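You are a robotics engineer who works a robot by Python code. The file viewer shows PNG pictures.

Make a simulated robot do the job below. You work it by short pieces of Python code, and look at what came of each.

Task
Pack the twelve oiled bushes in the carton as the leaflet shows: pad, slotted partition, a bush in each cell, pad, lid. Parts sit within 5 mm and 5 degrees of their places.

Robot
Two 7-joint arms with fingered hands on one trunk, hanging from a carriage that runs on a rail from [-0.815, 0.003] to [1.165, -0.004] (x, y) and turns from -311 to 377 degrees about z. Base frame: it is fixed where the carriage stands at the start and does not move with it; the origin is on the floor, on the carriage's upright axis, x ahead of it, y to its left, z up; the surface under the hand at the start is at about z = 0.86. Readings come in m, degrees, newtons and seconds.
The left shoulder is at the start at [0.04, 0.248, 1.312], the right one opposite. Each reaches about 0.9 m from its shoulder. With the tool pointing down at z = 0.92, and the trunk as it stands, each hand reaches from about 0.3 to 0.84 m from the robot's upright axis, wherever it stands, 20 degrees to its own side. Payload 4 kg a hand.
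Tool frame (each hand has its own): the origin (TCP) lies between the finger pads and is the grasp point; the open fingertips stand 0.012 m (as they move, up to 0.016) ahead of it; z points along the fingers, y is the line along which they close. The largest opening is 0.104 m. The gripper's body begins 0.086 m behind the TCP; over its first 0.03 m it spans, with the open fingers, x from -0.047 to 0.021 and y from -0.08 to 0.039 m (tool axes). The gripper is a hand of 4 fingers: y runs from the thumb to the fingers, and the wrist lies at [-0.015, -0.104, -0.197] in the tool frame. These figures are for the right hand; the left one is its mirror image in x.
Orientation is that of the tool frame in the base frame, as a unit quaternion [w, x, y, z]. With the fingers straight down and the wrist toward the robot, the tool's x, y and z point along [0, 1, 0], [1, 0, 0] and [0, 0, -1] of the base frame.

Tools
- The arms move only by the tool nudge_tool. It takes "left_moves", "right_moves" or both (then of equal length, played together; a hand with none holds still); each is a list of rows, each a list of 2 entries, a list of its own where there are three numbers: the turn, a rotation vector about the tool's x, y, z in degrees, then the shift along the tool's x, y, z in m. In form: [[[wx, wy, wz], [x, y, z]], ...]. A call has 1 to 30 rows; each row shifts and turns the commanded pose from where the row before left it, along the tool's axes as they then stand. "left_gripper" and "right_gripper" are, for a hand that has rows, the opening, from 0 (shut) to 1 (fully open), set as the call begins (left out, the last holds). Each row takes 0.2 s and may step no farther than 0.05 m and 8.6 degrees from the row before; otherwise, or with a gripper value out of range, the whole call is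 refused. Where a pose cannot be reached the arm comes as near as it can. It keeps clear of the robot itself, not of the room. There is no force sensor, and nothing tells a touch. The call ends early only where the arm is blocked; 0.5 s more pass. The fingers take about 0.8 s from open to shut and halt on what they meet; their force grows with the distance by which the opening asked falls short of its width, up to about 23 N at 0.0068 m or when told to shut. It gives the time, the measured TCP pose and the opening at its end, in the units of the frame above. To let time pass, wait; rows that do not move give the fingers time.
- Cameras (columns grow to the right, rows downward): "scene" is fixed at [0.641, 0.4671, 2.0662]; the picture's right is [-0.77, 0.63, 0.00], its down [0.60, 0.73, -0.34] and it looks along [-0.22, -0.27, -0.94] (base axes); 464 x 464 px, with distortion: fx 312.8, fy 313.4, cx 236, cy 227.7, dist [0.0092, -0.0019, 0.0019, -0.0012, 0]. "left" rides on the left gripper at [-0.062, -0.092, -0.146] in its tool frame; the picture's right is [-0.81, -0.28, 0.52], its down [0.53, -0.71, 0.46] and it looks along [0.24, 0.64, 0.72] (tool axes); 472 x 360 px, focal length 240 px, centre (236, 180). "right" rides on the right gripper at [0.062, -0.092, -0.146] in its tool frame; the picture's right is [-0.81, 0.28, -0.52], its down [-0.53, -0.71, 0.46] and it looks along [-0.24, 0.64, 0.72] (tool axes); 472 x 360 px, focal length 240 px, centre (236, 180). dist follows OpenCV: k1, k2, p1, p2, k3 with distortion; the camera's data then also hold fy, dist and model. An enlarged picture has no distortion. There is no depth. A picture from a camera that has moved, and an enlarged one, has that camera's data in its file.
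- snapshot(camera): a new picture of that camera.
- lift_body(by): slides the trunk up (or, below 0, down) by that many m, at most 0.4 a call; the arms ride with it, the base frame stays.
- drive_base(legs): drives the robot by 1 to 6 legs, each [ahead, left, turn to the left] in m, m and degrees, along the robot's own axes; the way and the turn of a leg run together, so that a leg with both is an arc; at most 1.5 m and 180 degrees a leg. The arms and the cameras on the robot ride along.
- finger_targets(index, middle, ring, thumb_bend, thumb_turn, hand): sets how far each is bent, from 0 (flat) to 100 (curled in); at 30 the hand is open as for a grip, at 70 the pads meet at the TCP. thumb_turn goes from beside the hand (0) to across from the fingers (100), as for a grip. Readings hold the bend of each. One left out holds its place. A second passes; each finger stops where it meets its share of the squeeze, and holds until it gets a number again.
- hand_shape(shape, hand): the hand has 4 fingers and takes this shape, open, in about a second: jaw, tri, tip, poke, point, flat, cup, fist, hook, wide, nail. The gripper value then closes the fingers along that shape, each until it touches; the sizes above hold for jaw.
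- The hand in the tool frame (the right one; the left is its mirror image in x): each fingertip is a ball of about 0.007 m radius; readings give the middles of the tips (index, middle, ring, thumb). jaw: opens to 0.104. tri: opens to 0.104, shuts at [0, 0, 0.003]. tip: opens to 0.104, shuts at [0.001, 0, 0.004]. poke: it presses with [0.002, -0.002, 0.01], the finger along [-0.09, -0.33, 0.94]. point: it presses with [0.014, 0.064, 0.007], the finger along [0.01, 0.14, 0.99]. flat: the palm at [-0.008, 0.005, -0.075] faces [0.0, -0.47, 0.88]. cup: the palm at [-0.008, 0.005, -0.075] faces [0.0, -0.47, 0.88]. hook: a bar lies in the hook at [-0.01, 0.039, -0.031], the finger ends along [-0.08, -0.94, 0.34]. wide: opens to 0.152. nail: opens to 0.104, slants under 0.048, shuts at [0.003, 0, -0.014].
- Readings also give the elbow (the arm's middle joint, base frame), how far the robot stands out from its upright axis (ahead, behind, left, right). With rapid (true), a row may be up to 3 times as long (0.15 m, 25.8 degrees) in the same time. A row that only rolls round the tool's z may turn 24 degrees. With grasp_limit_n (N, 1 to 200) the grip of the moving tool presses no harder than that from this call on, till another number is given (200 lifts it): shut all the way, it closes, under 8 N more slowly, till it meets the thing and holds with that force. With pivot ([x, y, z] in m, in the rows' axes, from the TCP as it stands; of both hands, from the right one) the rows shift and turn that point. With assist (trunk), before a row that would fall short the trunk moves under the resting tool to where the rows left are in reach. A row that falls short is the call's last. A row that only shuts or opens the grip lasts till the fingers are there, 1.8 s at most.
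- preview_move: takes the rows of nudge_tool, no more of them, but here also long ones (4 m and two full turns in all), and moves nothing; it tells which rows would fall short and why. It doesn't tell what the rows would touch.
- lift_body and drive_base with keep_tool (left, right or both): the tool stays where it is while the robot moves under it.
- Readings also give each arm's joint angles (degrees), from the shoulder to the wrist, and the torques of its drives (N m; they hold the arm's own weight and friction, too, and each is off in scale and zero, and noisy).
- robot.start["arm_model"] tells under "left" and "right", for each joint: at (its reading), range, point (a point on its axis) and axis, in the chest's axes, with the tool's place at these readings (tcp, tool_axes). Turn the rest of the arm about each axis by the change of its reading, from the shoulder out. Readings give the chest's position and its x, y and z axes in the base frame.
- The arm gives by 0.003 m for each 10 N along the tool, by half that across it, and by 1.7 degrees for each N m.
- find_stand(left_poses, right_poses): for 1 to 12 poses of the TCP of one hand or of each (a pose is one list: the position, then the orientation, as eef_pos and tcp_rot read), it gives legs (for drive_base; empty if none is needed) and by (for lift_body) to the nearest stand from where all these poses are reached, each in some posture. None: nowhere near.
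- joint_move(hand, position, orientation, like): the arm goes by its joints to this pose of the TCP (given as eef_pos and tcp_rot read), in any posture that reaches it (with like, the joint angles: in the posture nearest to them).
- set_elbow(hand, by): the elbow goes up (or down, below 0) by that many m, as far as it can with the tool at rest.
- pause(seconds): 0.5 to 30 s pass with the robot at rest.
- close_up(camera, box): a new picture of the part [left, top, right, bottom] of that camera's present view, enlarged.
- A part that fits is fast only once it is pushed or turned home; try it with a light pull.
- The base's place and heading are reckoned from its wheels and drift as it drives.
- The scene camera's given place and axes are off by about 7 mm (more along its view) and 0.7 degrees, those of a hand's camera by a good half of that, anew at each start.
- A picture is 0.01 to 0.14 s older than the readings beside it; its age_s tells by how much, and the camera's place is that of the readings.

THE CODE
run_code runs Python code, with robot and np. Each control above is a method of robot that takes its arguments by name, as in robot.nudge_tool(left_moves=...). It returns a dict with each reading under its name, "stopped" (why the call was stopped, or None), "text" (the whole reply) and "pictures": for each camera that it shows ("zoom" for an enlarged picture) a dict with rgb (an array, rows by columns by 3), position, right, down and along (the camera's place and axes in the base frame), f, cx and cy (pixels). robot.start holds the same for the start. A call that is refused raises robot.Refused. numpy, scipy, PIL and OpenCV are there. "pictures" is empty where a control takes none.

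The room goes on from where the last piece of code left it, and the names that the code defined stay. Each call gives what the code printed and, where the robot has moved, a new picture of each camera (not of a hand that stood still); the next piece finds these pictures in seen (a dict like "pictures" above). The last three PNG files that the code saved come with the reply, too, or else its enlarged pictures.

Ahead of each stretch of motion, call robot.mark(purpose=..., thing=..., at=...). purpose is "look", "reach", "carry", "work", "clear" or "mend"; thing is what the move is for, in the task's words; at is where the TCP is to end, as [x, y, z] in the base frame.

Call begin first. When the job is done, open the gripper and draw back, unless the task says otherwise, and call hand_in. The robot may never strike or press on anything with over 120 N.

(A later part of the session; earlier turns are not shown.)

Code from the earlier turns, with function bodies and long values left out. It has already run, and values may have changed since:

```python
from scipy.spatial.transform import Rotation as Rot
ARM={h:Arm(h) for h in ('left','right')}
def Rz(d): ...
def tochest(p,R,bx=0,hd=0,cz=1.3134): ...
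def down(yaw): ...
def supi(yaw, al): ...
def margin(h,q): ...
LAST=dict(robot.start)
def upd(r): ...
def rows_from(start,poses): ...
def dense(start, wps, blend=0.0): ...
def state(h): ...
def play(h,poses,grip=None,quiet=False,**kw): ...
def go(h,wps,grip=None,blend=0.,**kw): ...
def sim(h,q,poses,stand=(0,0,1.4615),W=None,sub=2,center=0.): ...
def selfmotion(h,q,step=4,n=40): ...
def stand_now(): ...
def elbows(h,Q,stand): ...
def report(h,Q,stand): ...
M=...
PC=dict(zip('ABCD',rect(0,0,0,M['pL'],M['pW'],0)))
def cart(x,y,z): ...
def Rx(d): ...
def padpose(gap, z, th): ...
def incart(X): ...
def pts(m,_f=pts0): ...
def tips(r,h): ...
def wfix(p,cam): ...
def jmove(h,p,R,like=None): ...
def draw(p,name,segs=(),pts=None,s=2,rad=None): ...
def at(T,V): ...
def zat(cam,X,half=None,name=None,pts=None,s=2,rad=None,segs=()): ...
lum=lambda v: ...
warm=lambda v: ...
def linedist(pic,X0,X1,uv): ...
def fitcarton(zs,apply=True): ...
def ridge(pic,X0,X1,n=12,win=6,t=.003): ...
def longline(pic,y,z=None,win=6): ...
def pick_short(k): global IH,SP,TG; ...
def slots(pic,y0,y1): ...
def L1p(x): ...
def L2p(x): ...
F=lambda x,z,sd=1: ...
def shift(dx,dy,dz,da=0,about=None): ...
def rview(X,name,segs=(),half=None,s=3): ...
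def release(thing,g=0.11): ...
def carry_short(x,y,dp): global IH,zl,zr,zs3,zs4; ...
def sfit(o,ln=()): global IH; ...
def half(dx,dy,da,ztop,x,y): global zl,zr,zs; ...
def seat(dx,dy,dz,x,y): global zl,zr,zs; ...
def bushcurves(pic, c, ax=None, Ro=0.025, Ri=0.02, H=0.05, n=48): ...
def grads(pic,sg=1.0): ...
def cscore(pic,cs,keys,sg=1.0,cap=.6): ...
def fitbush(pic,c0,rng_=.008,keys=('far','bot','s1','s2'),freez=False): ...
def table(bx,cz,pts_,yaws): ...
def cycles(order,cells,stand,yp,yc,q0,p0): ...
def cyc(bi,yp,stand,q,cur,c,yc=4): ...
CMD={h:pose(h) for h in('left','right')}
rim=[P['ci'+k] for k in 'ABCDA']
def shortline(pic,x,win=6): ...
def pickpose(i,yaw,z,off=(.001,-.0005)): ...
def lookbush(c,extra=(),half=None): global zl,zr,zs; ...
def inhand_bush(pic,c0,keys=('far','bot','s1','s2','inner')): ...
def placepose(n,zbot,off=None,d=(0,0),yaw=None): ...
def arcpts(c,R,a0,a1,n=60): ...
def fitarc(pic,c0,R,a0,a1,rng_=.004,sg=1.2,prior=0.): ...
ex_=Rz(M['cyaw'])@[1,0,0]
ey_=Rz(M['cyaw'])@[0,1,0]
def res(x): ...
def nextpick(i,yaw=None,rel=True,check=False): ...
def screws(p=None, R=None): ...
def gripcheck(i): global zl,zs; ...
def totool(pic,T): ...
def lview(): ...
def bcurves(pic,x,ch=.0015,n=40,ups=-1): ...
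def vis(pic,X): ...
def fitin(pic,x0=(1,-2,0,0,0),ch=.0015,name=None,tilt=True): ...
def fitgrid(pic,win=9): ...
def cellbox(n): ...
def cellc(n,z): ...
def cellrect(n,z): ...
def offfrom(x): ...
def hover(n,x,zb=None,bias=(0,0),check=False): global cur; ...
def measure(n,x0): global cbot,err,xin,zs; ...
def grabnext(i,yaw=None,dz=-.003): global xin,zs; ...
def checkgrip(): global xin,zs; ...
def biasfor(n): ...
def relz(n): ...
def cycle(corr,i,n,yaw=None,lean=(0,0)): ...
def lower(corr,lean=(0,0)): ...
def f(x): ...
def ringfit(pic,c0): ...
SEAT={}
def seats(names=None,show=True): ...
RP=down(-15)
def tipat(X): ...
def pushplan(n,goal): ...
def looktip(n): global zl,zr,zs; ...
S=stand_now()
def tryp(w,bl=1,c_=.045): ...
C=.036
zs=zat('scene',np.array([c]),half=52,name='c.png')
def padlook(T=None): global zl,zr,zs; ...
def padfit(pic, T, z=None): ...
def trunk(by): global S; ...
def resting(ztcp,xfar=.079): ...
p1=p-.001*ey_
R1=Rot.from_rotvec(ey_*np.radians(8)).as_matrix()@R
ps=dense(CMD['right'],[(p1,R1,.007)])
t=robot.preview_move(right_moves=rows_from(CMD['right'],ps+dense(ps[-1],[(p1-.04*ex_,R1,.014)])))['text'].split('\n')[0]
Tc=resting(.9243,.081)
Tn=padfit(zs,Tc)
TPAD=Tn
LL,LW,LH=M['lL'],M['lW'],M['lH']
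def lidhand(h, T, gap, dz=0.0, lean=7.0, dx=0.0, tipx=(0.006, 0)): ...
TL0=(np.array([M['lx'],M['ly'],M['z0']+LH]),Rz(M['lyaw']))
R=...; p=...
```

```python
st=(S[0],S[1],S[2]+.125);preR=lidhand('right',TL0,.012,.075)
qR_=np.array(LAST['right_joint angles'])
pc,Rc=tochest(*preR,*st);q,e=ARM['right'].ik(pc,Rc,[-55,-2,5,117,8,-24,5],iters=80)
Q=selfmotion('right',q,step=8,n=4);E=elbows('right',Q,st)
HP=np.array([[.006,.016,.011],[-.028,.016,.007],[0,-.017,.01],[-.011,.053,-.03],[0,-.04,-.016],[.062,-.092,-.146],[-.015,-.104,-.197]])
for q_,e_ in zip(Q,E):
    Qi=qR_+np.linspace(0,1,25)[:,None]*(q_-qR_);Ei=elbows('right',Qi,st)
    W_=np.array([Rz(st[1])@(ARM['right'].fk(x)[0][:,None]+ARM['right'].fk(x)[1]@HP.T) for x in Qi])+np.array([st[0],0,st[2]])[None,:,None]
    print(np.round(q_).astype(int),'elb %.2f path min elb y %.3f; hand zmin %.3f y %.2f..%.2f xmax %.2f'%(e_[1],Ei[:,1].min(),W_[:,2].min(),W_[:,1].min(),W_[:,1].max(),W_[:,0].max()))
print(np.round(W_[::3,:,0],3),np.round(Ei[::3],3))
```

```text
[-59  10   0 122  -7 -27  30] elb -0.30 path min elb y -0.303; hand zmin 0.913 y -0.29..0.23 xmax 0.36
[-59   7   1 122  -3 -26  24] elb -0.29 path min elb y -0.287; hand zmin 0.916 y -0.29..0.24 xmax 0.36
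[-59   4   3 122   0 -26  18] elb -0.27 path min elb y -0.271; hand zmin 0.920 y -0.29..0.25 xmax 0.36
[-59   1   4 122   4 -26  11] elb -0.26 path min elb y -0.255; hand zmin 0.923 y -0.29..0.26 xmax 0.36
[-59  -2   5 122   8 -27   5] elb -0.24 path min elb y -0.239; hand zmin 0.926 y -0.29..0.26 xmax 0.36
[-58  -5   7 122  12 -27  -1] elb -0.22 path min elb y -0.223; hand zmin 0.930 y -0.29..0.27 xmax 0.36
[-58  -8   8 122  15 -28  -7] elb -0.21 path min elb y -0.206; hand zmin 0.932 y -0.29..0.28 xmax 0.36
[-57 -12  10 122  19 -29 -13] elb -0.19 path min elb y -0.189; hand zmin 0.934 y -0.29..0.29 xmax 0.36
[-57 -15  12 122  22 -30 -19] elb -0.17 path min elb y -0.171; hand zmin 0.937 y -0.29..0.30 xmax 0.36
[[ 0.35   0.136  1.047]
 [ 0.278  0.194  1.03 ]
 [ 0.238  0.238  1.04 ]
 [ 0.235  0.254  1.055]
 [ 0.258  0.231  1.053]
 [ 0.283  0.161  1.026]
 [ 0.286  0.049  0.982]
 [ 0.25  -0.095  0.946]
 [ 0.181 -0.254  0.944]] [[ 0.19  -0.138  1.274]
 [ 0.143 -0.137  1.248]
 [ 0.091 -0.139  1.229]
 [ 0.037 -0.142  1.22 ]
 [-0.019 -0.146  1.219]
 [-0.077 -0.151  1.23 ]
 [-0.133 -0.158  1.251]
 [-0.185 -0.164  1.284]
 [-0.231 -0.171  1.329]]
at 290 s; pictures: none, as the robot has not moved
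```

```python
start=(CMD['right'][0]+[0,0,.125],CMD['right'][1])
pc,Rc=tochest(*preR,*st);qg,e=ARM['right'].ik(pc,Rc,[-58,-3,6,122,10,-27,2],iters=80)
for via in [(np.array([.33,0,1.05]),supi(-10,35)),(np.array([.31,-.05,1.04]),supi(-10,45)),(np.array([.30,-.03,1.04]),supi(-10,55))]:
    ps=dense(start,[via+(.045,8.4)]);Q=sim('right',qR_,ps,st,center=C);print(len(ps),report('right',Q,st))
    Qi=Q[-1]+np.linspace(0,1,25)[:,None]*(qg-Q[-1]);Ei=elbows('right',Qi,st)
    W_=np.array([Rz(st[1])@(ARM['right'].fk(x)[0][:,None]+ARM['right'].fk(x)[1]@HP.T) for x in Qi])+np.array([st[0],0,st[2]])[None,:,None]
    print('   min elb y %.3f; hand zmin %.3f y %.2f..%.2f'%(Ei[:,1].min(),W_[:,2].min(),W_[:,1].min(),W_[:,1].max()),np.round(W_[::4,:,0],2).tolist())
```

```text
4 min elbow y -0.318 z 1.256, min margin 15 at 0 [  35   -6  -95   83    3 -100  -85]; end [ 32  18 -85 107  16 -94 -85] elbow [ 0.19 -0.32  1.26]
   min elb y -0.318; hand zmin 0.944 y -0.29..0.14 [[0.33, -0.01, 1.03], [0.29, 0.07, 1.04], [0.28, 0.1, 1.05], [0.3, 0.08, 1.04], [0.3, 0.01, 1.01], [0.26, -0.11, 0.97], [0.18, -0.25, 0.94]]
5 min elbow y -0.369 z 1.255, min margin 15 at 0 [  35   -5  -95   84    3 -100  -86]; end [ 31  27 -80 113  27 -92 -89] elbow [ 0.17 -0.37  1.27]
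   min elb y -0.369; hand zmin 0.944 y -0.29..0.11 [[0.31, -0.06, 1.02], [0.28, 0.03, 1.03], [0.28, 0.06, 1.04], [0.29, 0.05, 1.04], [0.3, -0.01, 1.01], [0.27, -0.12, 0.97], [0.18, -0.25, 0.94]]
6 min elbow y -0.349 z 1.253, min margin 15 at 0 [  35   -7  -94   82    4 -100  -87]; end [ 30  23 -75 110  37 -94 -93] elbow [ 0.18 -0.35  1.26]
   min elb y -0.349; hand zmin 0.944 y -0.29..0.11 [[0.29, -0.03, 1.02], [0.27, 0.04, 1.03], [0.27, 0.07, 1.04], [0.29, 0.06, 1.04], [0.29, -0.01, 1.01], [0.26, -0.12, 0.97], [0.18, -0.25, 0.94]]
at 290 s; pictures: none, as the robot has not moved
```

```python
robot.mark(purpose='reach',thing='lid',at=lidhand('right',TL0,0)[0].tolist())
trunk(.125)
ps=dense(CMD['right'],[(np.array([.335,.045,1.055]),supi(-8,30),.04,8.4)]);Q=sim('right',LAST['right_joint angles'],ps,S,center=C);print(len(ps),report('right',Q,S))
r=play('right',ps)
if not r['stopped'] and LAST['right_elbow'][1]>-.31:
    jmove('right',*preR,like=[-58,-5,7,122,12,-27,-1])
P=pts(M);lidq=[P['l'+k] for k in 'ABCDA'];T=tips(LAST,'right')
zr=wfix(robot.snapshot(camera='right')['pictures']['right'],'right');draw(zr,'b.png',segs=[lidq],pts=T,rad=.007,s=2)
zs=zat('scene',np.array(lidq),None,'c.png',segs=[lidq],pts=T,rad=.007)
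```

```text
trunk 0.125 None
3 min elbow y -0.275 z 1.255, min margin 16 at 0 [ 35  -6 -95  84   3 -99 -85]; end [ 33  10 -87 102  11 -95 -85] elbow [ 0.19 -0.28  1.26]
right t=293.5 pos [0.3339 0.0452 1.0561] err mm [-1.1  0.2  1.1] deg [ 0.27  0.02 -0.1 ] w 0.0167 q [31.3, 10.2, -85.8, 101.9, 9.0, -95.3, -86.2] elbow [0.1858, -0.2759, 1.2503] chest [-0.0242, 0.0005, 1.5267] stopped None
right t=297.5 pos [ 0.1645 -0.2576  0.9547] err mm [ 0.9 -0.3 -0. ] deg [-0.12 -0.16  0.02] w 0.0167 q [-58.8, -2.4, 5.3, 122.3, 8.0, -26.4, 4.8] elbow [-0.2465, -0.2369, 1.3326] chest [-0.0229, -0.0008, 1.5267] stopped None
at 297 s; pictures: scene, right, left, b.png, c.png
```

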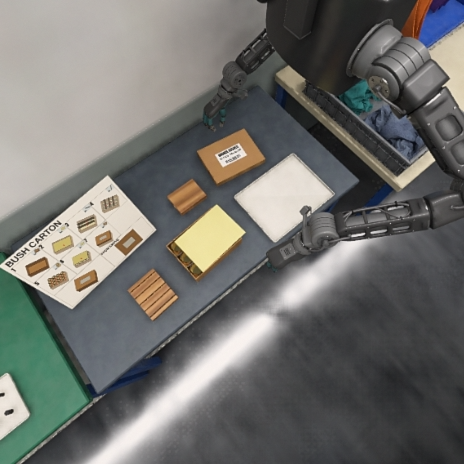

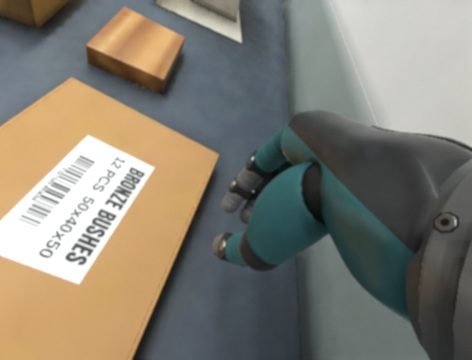

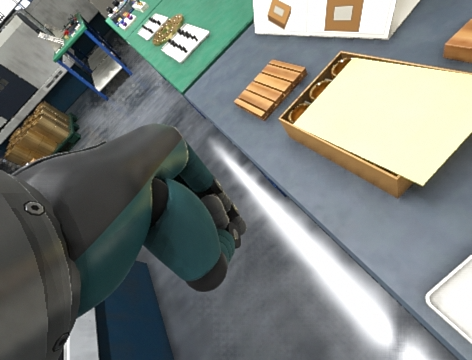

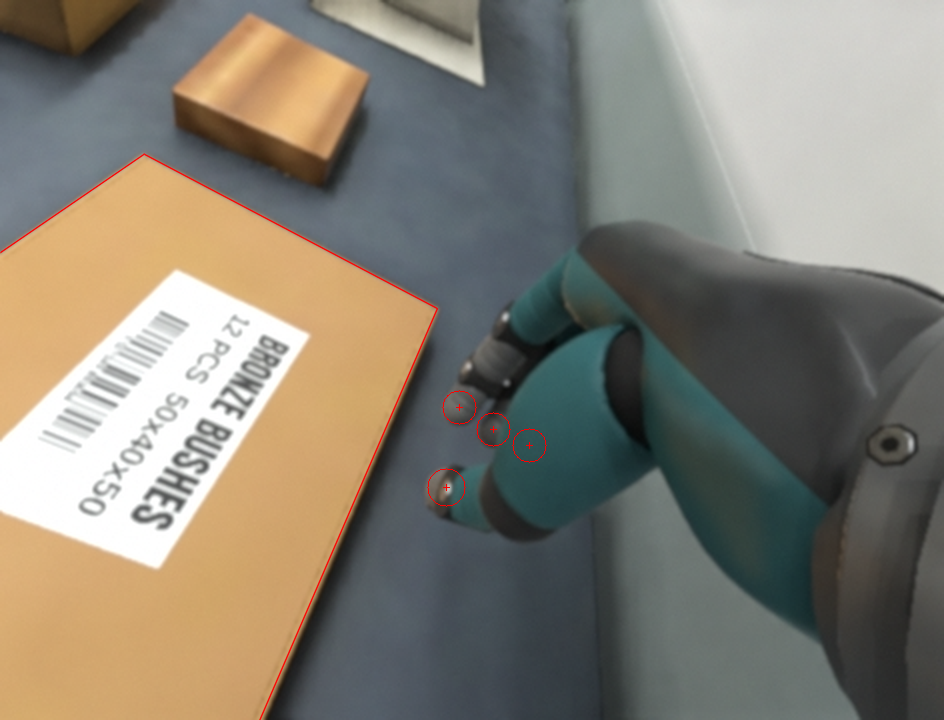

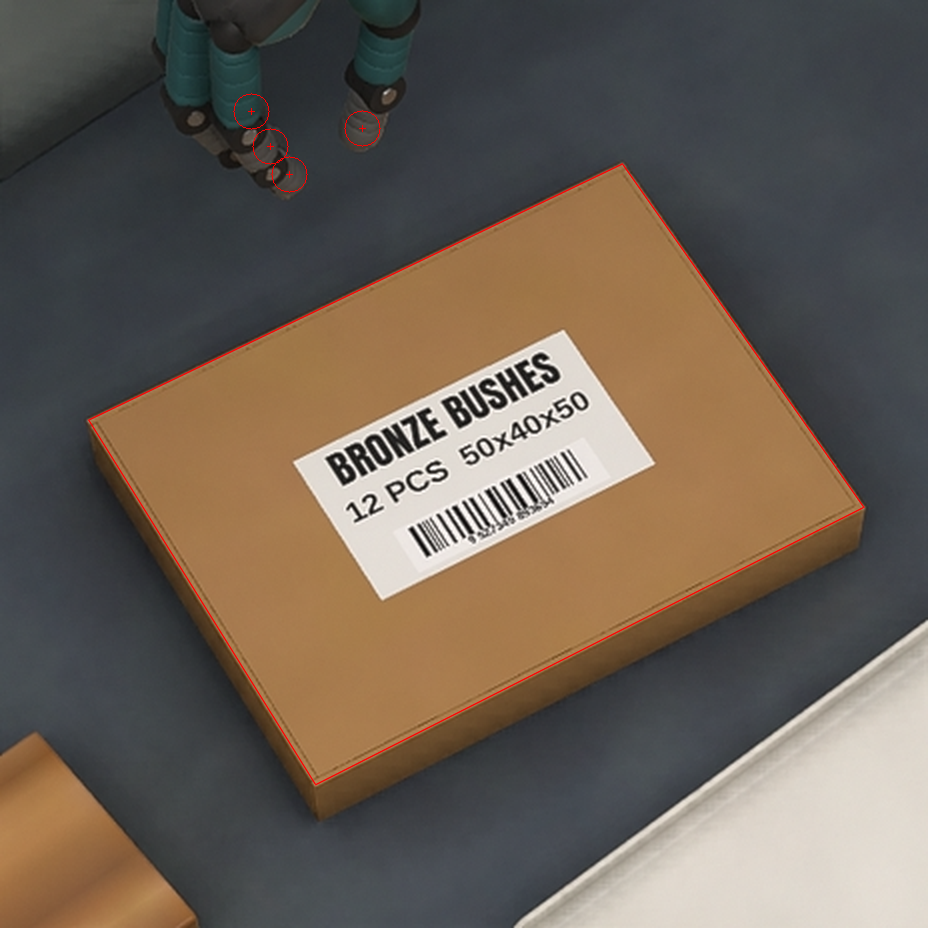

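```python
state('left');TIP=np.array([-.0023,-.0018,.0022]);HOFF=np.array([.0015,.002,0])
s0=cart(.040,.001,.9204+.007-.0022);s1=cart(.040+.033,-.0005,.9196+.007-.0022)
robot.mark(purpose='work',thing='pad',at=tipat(s1).tolist())
ps=dense(CMD['left'],[(tipat(s0+[0,0,.035]),RP,.045),(tipat(s0+[0,0,.006]),RP,.015),(tipat(s0),RP,.004)],1.2)
ps+=dense(ps[-1],[(tipat(s1),RP,.006)],.5)
print(len(ps),robot.preview_move(left_moves=rows_from(CMD['left'],ps))['text'].split('\n')[0])
play('left',ps);print(LAST['left_fingertips'],LAST['left_joint torques'])
Tc=(cart(0,0,.9196),Rz(M['cyaw']));q=at(Tc,[PC[k] for k in 'ABCDA'])
zs=zat('scene',np.vstack([q,rim]),None,'c.png');zl=zat('left',np.vstack([q,rim]),None,'a.png')
Tn=padfit(zs,Tc)
```

```text
left t=297.5 pos [0.3928 0.3484 1.0911] err mm [2.8 3.4 1.2] deg [-0.07  0.09 -0.13] w 0.0003 q [-14.0, 74.9, -19.9, 119.3, 37.5, -36.1, 34.2] elbow [0.0205, 0.5575, 1.4232] chest [-0.0229, -0.0008, 1.5267] stopped None
19 every row is in reach
left t=301.7 pos [0.5934 0.1121 0.93  ] err mm [4.9 3.  3.4] deg [-0.16  0.02 -0.13] w 0.0003 q [30.3, 10.8, -43.5, 53.4, 17.6, -36.5, 18.8] elbow [0.1961, 0.2909, 1.2571] chest [-0.0229, -0.0008, 1.5268] stopped None
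[[-0.0031, -0.0018, 0.0022], [0.0088, -0.0043, -0.0467], [0.0248, -0.0076, -0.0547], [-0.0058, -0.0037, -0.0407]] [14.12, -0.16, 3.2, 4.69, -0.2, 0.42, -0.04]
pad {'A': [112.0, -78.3, 919.6], 'B': [-108.4, -84.0, 919.6], 'C': [-112.7, 79.4, 919.6], 'D': [107.8, 85.1, 919.6]} rms 0.19
at 302 s; pictures: scene, left, c.png, a.png
```

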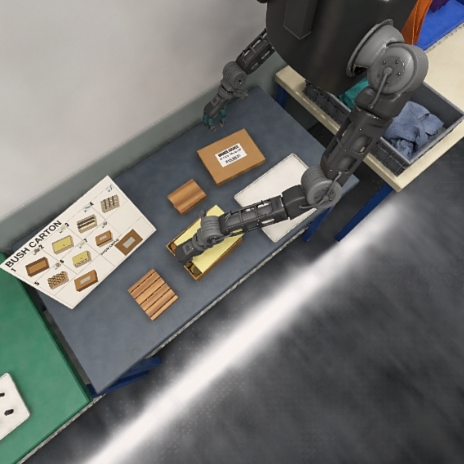

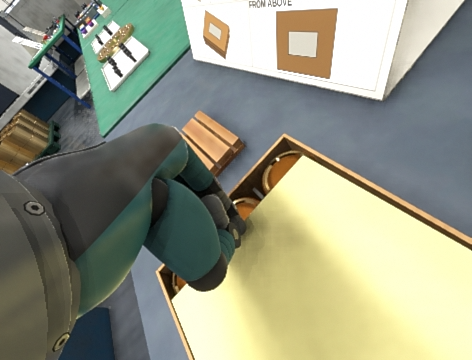

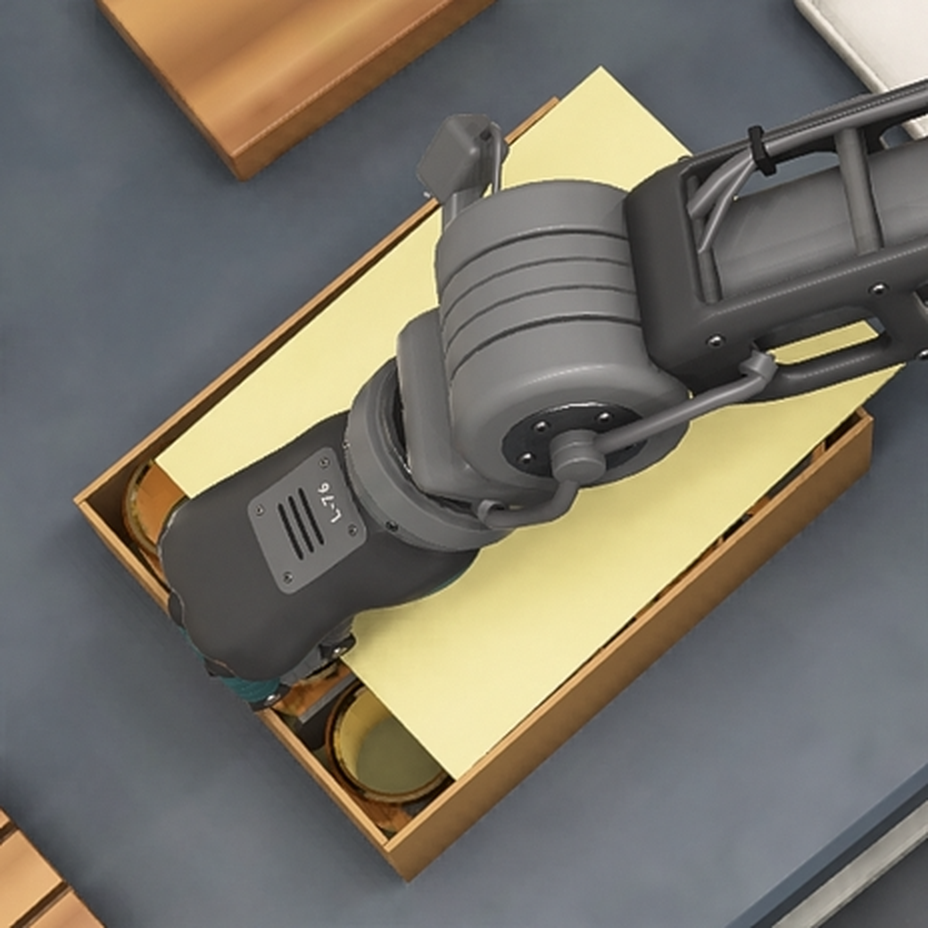

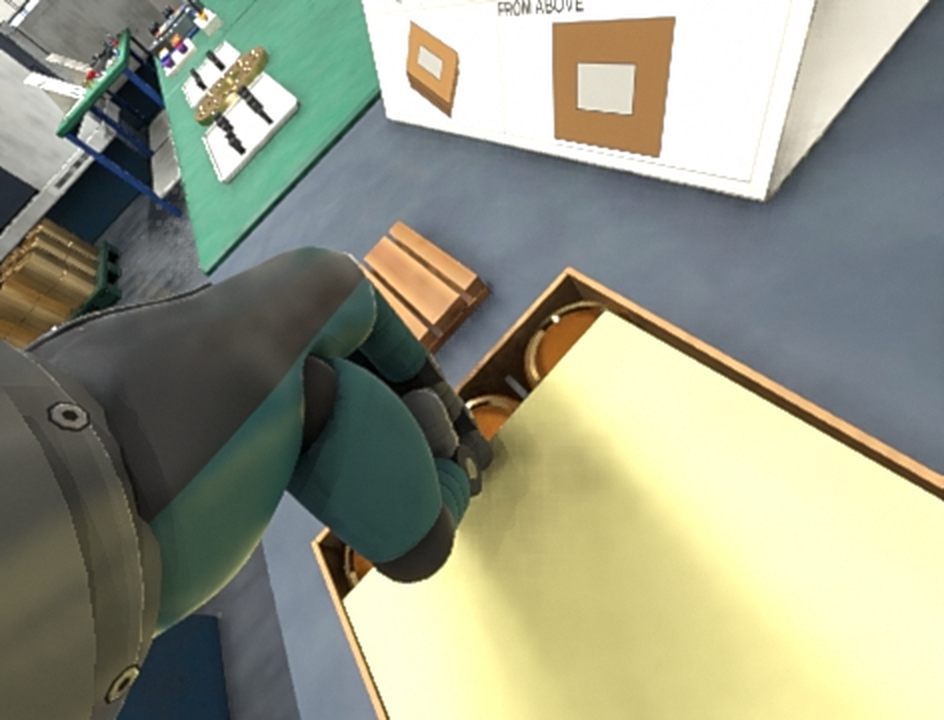

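```python
CMD['left']=(CMD['left'][0]+[.0036,.003,.0026],CMD['left'][1]);HOFF=np.zeros(3)
tq0=np.array(LAST['left_joint torques'])
s0=cart(.036,.001,.9205+.007-.0026)
robot.mark(purpose='mend',thing='pad',at=tipat(s0).tolist())
p,R=CMD['left']
go('left',[(p+[-.004,0,.005],R,.008),(tipat(s0+[0,0,.008]),R,.016),(tipat(s0),R,.004)],blend=.5)
print(LAST['left_fingertips'][0],np.array(LAST['left_joint torques'])-tq0)
T=tips(LAST,'left');print(np.round(incart(T[0])*1e3,1))
zl=zat('left',T[:1],half=60);draw(zl,'a.png',pts=T[:1],rad=.007,s=2)
```

```text
left t=303.4 pos [0.5556 0.1085 0.9304] err mm [ 2.6 -1.7  3.3] deg [-0.2  -0.3   0.03] w 0.0003 q [24.0, 14.9, -44.1, 65.0, 13.1, -39.8, 24.5] elbow [0.1649, 0.3103, 1.2427] chest [-0.0224, -0.0008, 1.5267] stopped None
[-0.0031, -0.0018, 0.0022] [-5.26  1.37 -0.67 -1.45  0.02 -0.84 -0.01]
[[ 38.3  -1.6 928.2]]
at 303 s; pictures: scene, left, a.png
```

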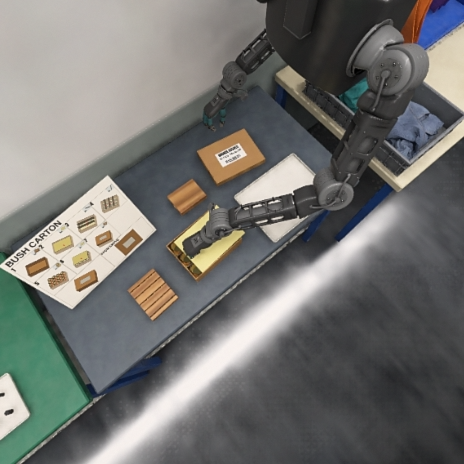

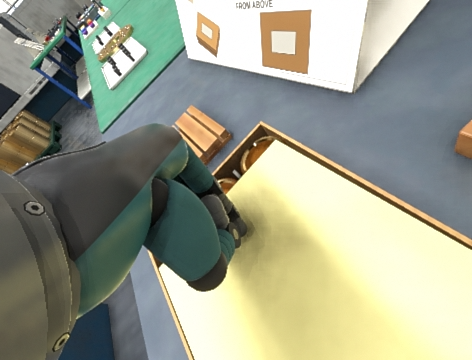

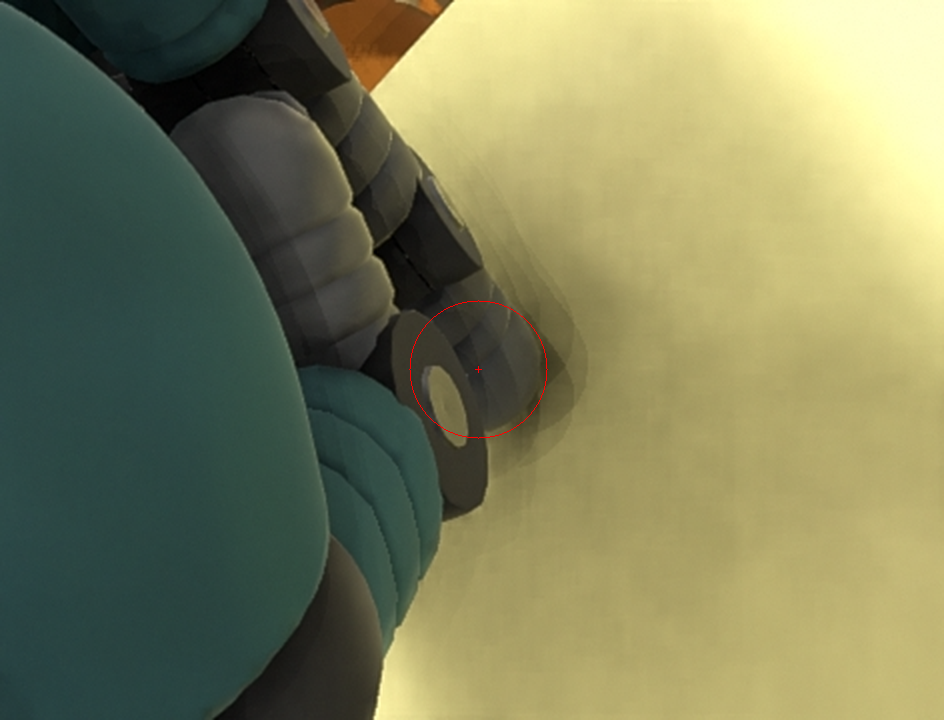

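```python
q=at(TPAD,[PC[k] for k in 'ABCDA'])
zs=zat('scene',np.vstack([q,rim]),None);Tn=padfit(zs,TPAD);draw(zs,'c.png',segs=[at(Tn,[PC[k] for k in 'ABCDA'])]+[arcpts(SEAT[n],.0235,-90,90) for n in('A+','A0','A-')])
z2=zat('scene',np.array([SEAT['A+']]),half=16);draw(z2,'b.png',segs=[arcpts(SEAT[n],.0235,-90,90) for n in('A+','A0','A-')])
state('left');print(LAST['left_joint torques'])
```

```text
pad {'A': [84.3, -79.1, 919.6], 'B': [-136.1, -83.0, 924.0], 'C': [-139.0, 80.4, 924.0], 'D': [81.4, 84.4, 919.6]} rms 0.22
left t=303.4 pos [0.5556 0.1085 0.9304] err mm [ 2.6 -1.7  3.3] deg [-0.2  -0.3   0.03] w 0.0003 q [24.0, 14.9, -44.1, 65.0, 13.1, -39.8, 24.5] elbow [0.1649, 0.3103, 1.2427] chest [-0.0224, -0.0008, 1.5267] stopped None
[8.86, 1.21, 2.53, 3.24, -0.18, -0.42, -0.05]
at 303 s; pictures: c.png, b.png
```

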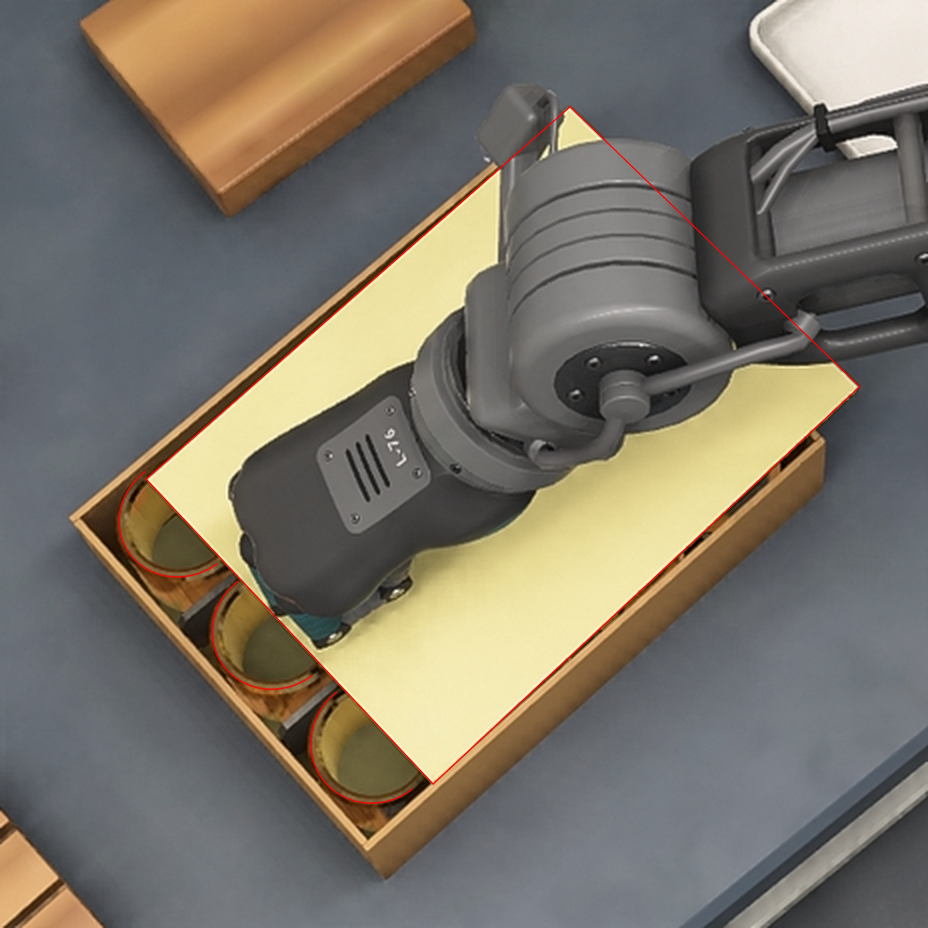

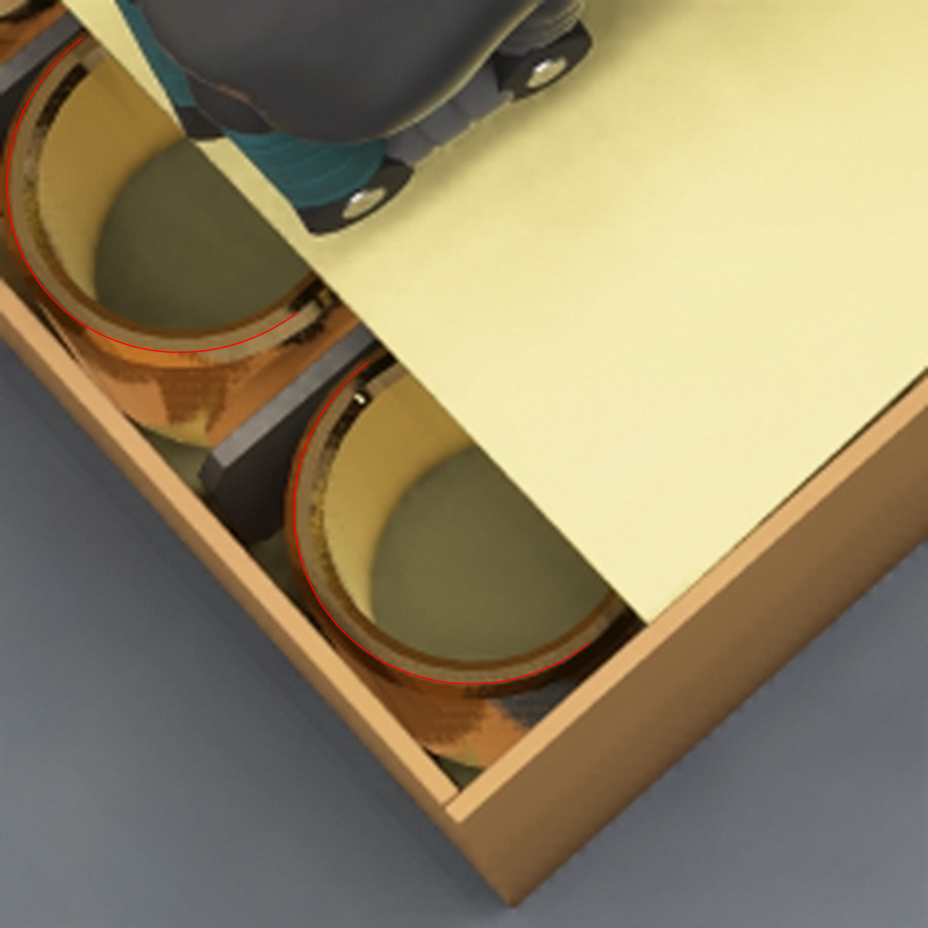

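```python
p,R=CMD['left'];p1=p+.031*ex_-.0005*ey_+[0,0,-.0003]
robot.mark(purpose='work',thing='pad',at=p1.tolist())
go('left',[(p1,R,.006)],blend=.6);print(LAST['left_fingertips'][0],LAST['left_joint torques'])
Tc=(cart(0,0,.9196),Rz(M['cyaw']));q=at(Tc,[PC[k] for k in 'ABCDA'])
zs=zat('scene',np.vstack([q,rim]),None,'c.png');zl=zat('left',np.vstack([q,rim]),None,'a.png')
```

```text
left t=305.1 pos [0.586  0.1116 0.9302] err mm [ 2.1 -0.1  3.4] deg [-0.32  0.04 -0.03] w 0.0003 q [29.2, 12.0, -44.4, 55.9, 17.2, -37.0, 20.5] elbow [0.1887, 0.2957, 1.257] chest [-0.0227, -0.0007, 1.5266] stopped None
[-0.0035, -0.0028, 0.0021] [10.9, 1.53, 2.55, 3.82, -0.39, 0.08, 0.01]
at 305 s; pictures: scene, left, c.png, a.png
```

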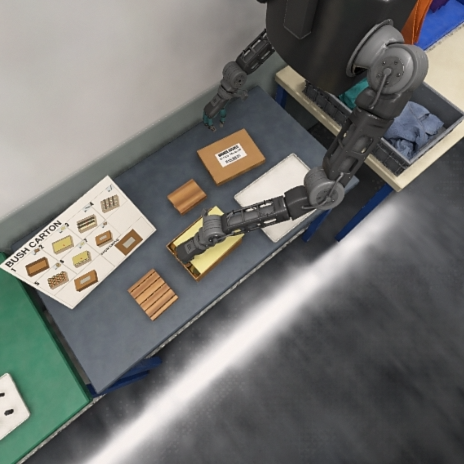

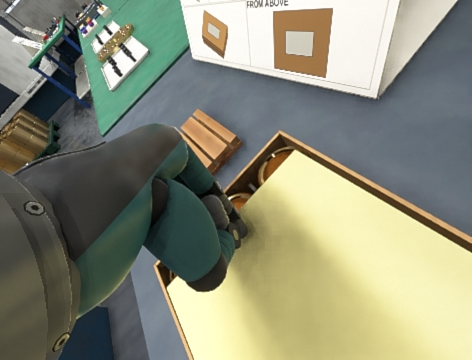

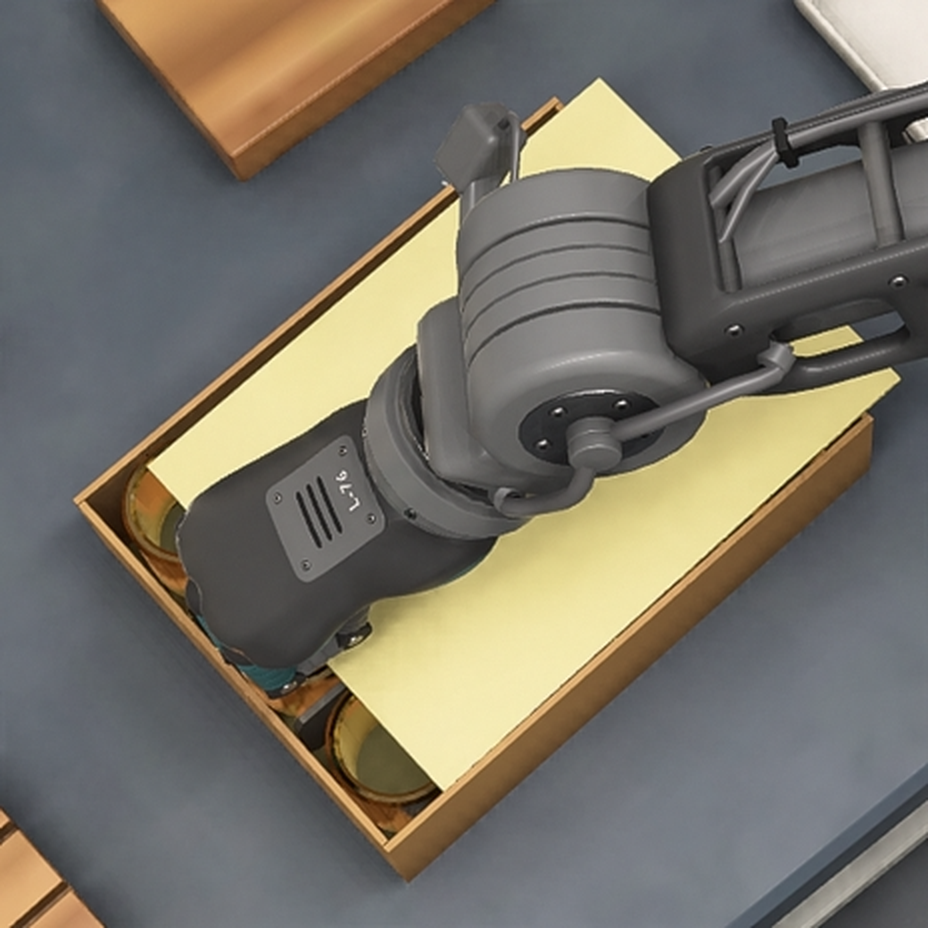

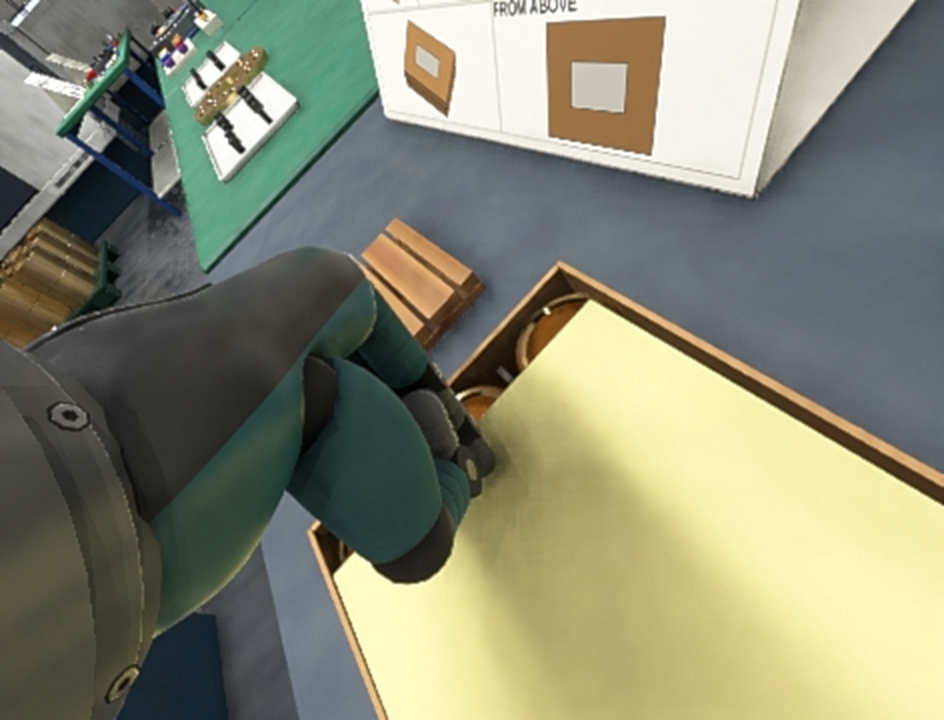

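```python
Tc=resting(.9243,.087);zs=zat('scene',np.vstack([at(Tc,list(PC.values())),rim]),None);Tn=padfit(zs,Tc);TPAD=Tn
xn=np.mean([incart(at(Tn,PC[k]))[0][0] for k in 'BC']);print(xn)
TIP=np.array([-.003,-.002,.0028])
e0=cart(xn-.013,.002,.9245)
robot.mark(purpose='mend',thing='pad',at=tipat(cart(-.1135,.002,.927)).tolist())
p,R=CMD['left']
go('left',[(p+[0,0,.02],R,.012),(tipat(e0+[0,0,.022]),R,.042),(tipat(e0),R,.009)],blend=1)
T=tips(LAST,'left');print(np.round(incart(T[0])*1e3,1),LAST['left_joint torques'])
q=at(Tn,[PC[k] for k in 'ABCDA'])
zl=zat('left',T[:1],half=60);draw(zl,'a.png',pts=T[:1],rad=.007,s=2,segs=[q])
zs=zat('scene',np.vstack([q,rim]),None);Tn=padfit(zs,Tn);draw(zs,'c.png',segs=[at(Tn,[PC[k] for k in 'ABCDA'])]+[arcpts(SEAT[n],.0235,-90,90) for n in('A+','A0','A-')],pts=T[:1],rad=.007)
```

```text
pad {'A': [88.5, -79.1, 919.6], 'B': [-131.9, -80.4, 924.0], 'C': [-132.9, 83.1, 924.0], 'D': [87.6, 84.4, 919.6]} rms 0.27
-0.13241951534534518
left t=307.8 pos [0.3713 0.0994 0.9261] err mm [-1.  -0.5 -1.2] deg [-0.07  0.09  0.03] w 0.0003 q [-2.9, 25.2, -43.0, 97.9, -6.1, -47.1, 38.8] elbow [0.0222, 0.3662, 1.2209] chest [-0.0229, -0.0008, 1.5266] stopped None
[[-144.5    0.2  923.1]] [5.45, 1.03, 2.92, 7.31, -0.39, 0.52, 0.09]
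pad {'A': [88.4, -79.3, 919.6], 'B': [-132.1, -80.2, 924.0], 'C': [-132.7, 83.2, 924.0], 'D': [87.7, 84.1, 919.6]} rms 0.26
at 308 s; pictures: scene, left, a.png, c.png
```

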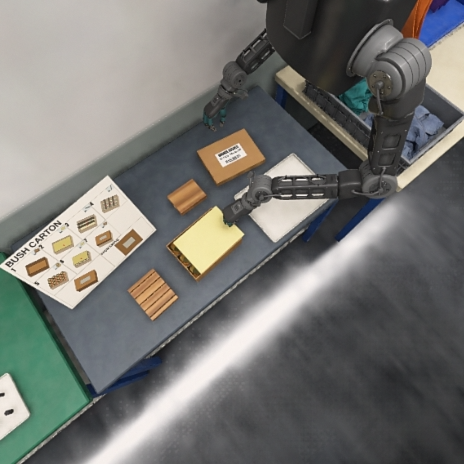

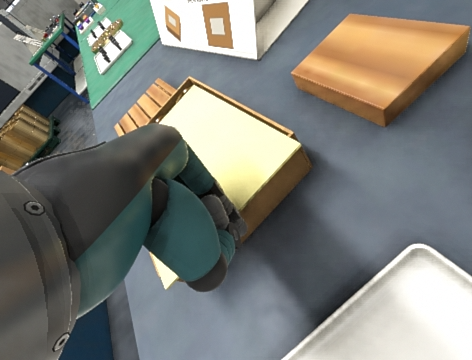

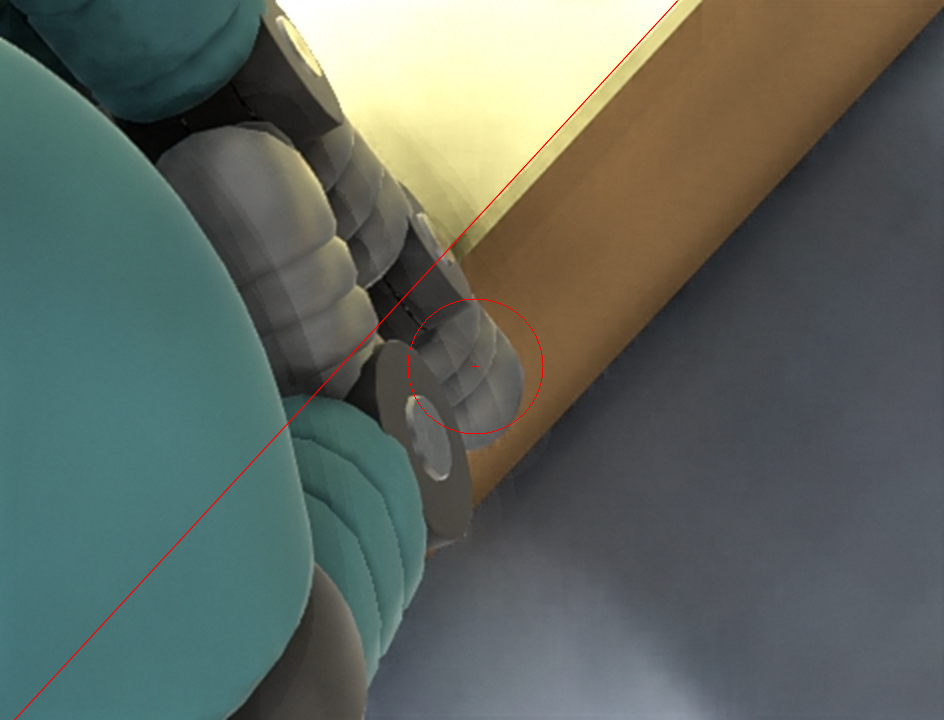

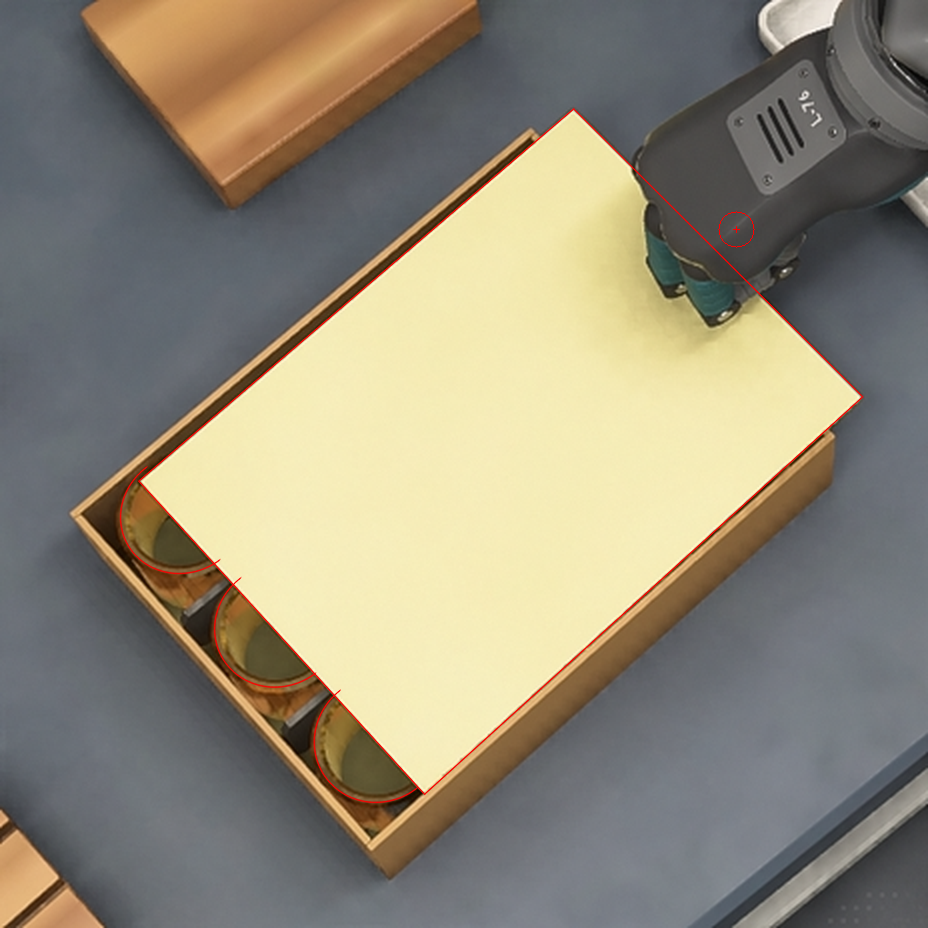

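```python
p,R=CMD['left']
pa=p+.0205*ex_-.001*ey_;pb=p+.0265*ex_-.0013*ey_+[0,0,.0033];pc=p+.0325*ex_-.0016*ey_+[0,0,.0037]
robot.mark(purpose='work',thing='pad',at=pc.tolist())
go('left',[(pa,R,.006),(pb,R,.004),(pc,R,.004)],blend=.4)
T=tips(LAST,'left');print(np.round(incart(T[0])*1e3,1),LAST['left_joint torques'])
Tc=(cart(0,0,.9196),Rz(M['cyaw']));q=at(Tc,[PC[k] for k in 'ABCDA'])
zs=zat('scene',np.vstack([q,rim]),None,'c.png');zl=zat('left',np.vstack([q,rim]),None,'a.png');Tn=padfit(zs,Tc)
```

```text
left t=309.8 pos [0.4033 0.1007 0.9312] err mm [-1.5  0.2  0.2] deg [-0.28  0.36  0.03] w 0.0003 q [2.1, 24.4, -43.8, 94.4, -2.2, -47.4, 37.3] elbow [0.0482, 0.3641, 1.2233] chest [-0.0232, -0.0008, 1.5267] stopped None
[[-117.1    1.6  930.1]] [8.95, 2.36, 4.71, 6.75, -0.72, 0.62, 0.0]
pad {'A': [108.5, -79.5, 919.6], 'B': [-112.0, -81.8, 919.6], 'C': [-113.7, 81.7, 919.6], 'D': [106.8, 83.9, 919.6]} rms 0.19
at 310 s; pictures: scene, left, c.png, a.png
```

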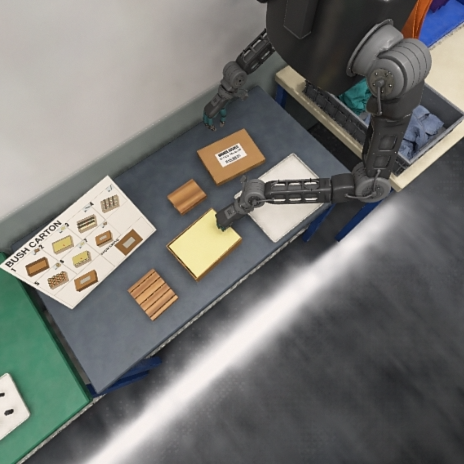

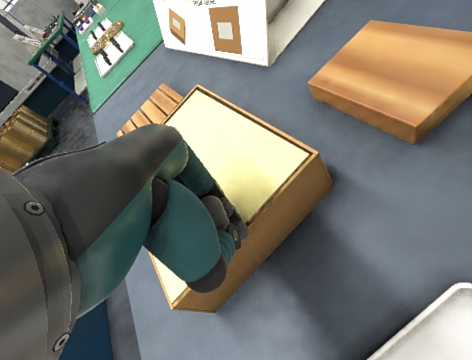

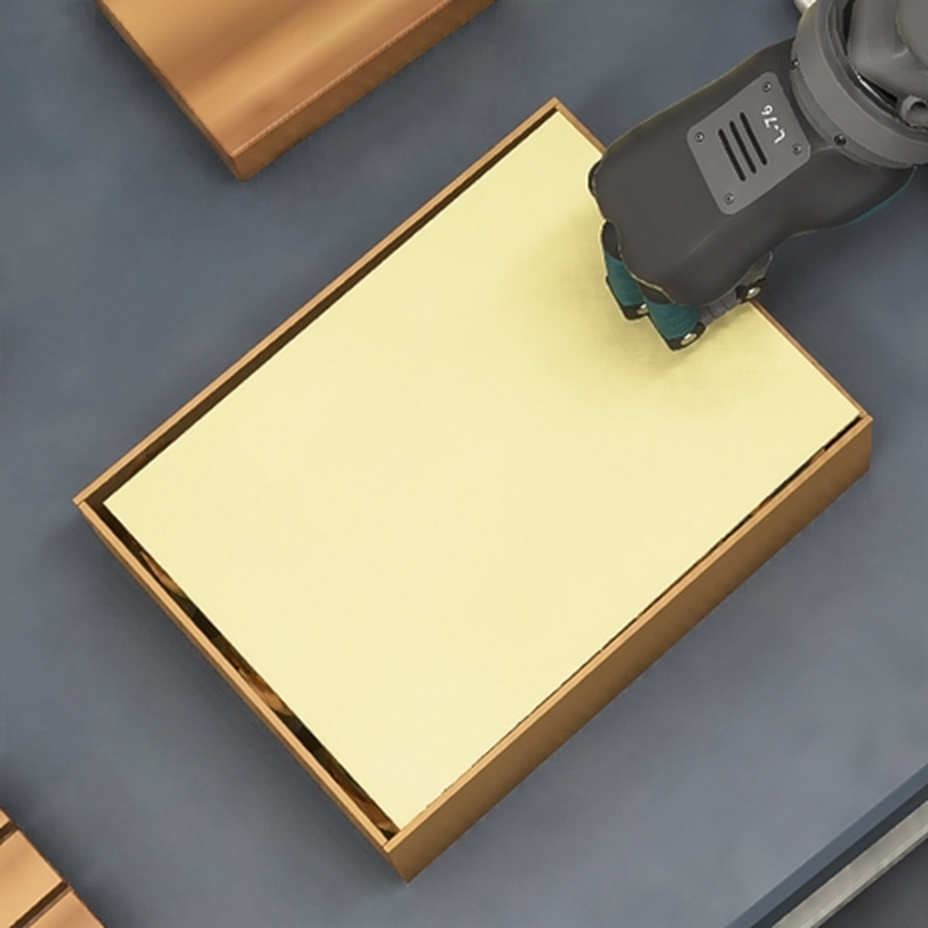

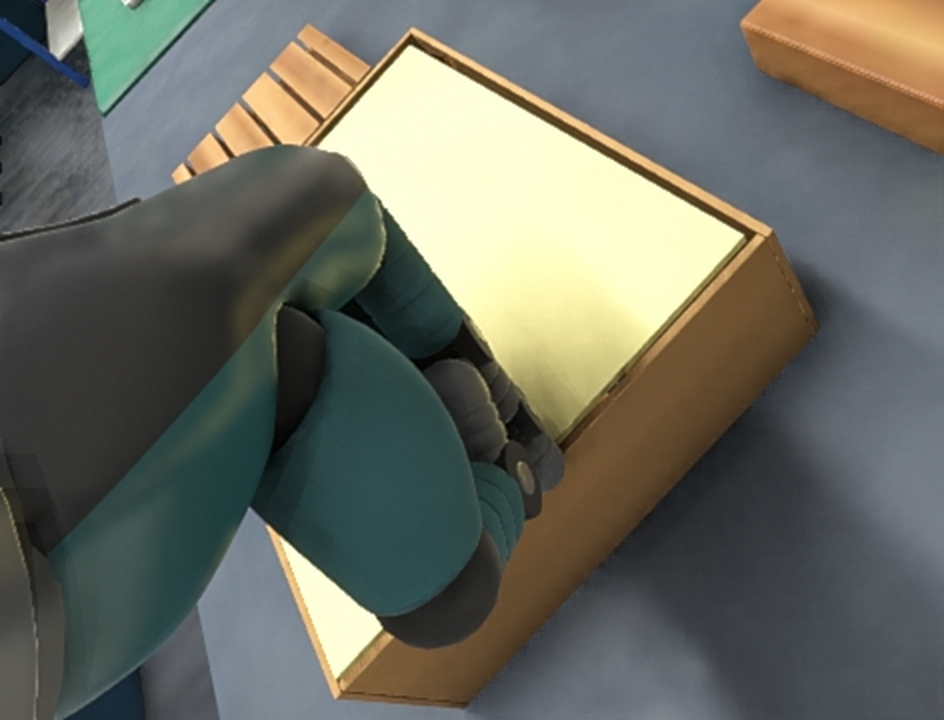

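```python
Tc=resting(.9243,.108);Tn=padfit(zs,Tc)
z1=zat('scene',np.array([cart(-.112,.075,.921)]),half=8,name='c.png');z2=zat('left',np.array([cart(-.112,.07,.921)]),half=32,name='a.png');z3=zat('left',np.array([cart(-.112,-.06,.921)]),half=36,name='b.png')
```

```text
pad {'A': [108.4, -79.1, 919.6], 'B': [-112.1, -80.7, 924.0], 'C': [-113.2, 82.8, 924.0], 'D': [107.3, 84.3, 919.6]} rms 0.29
at 310 s; pictures: c.png, a.png, b.png
```

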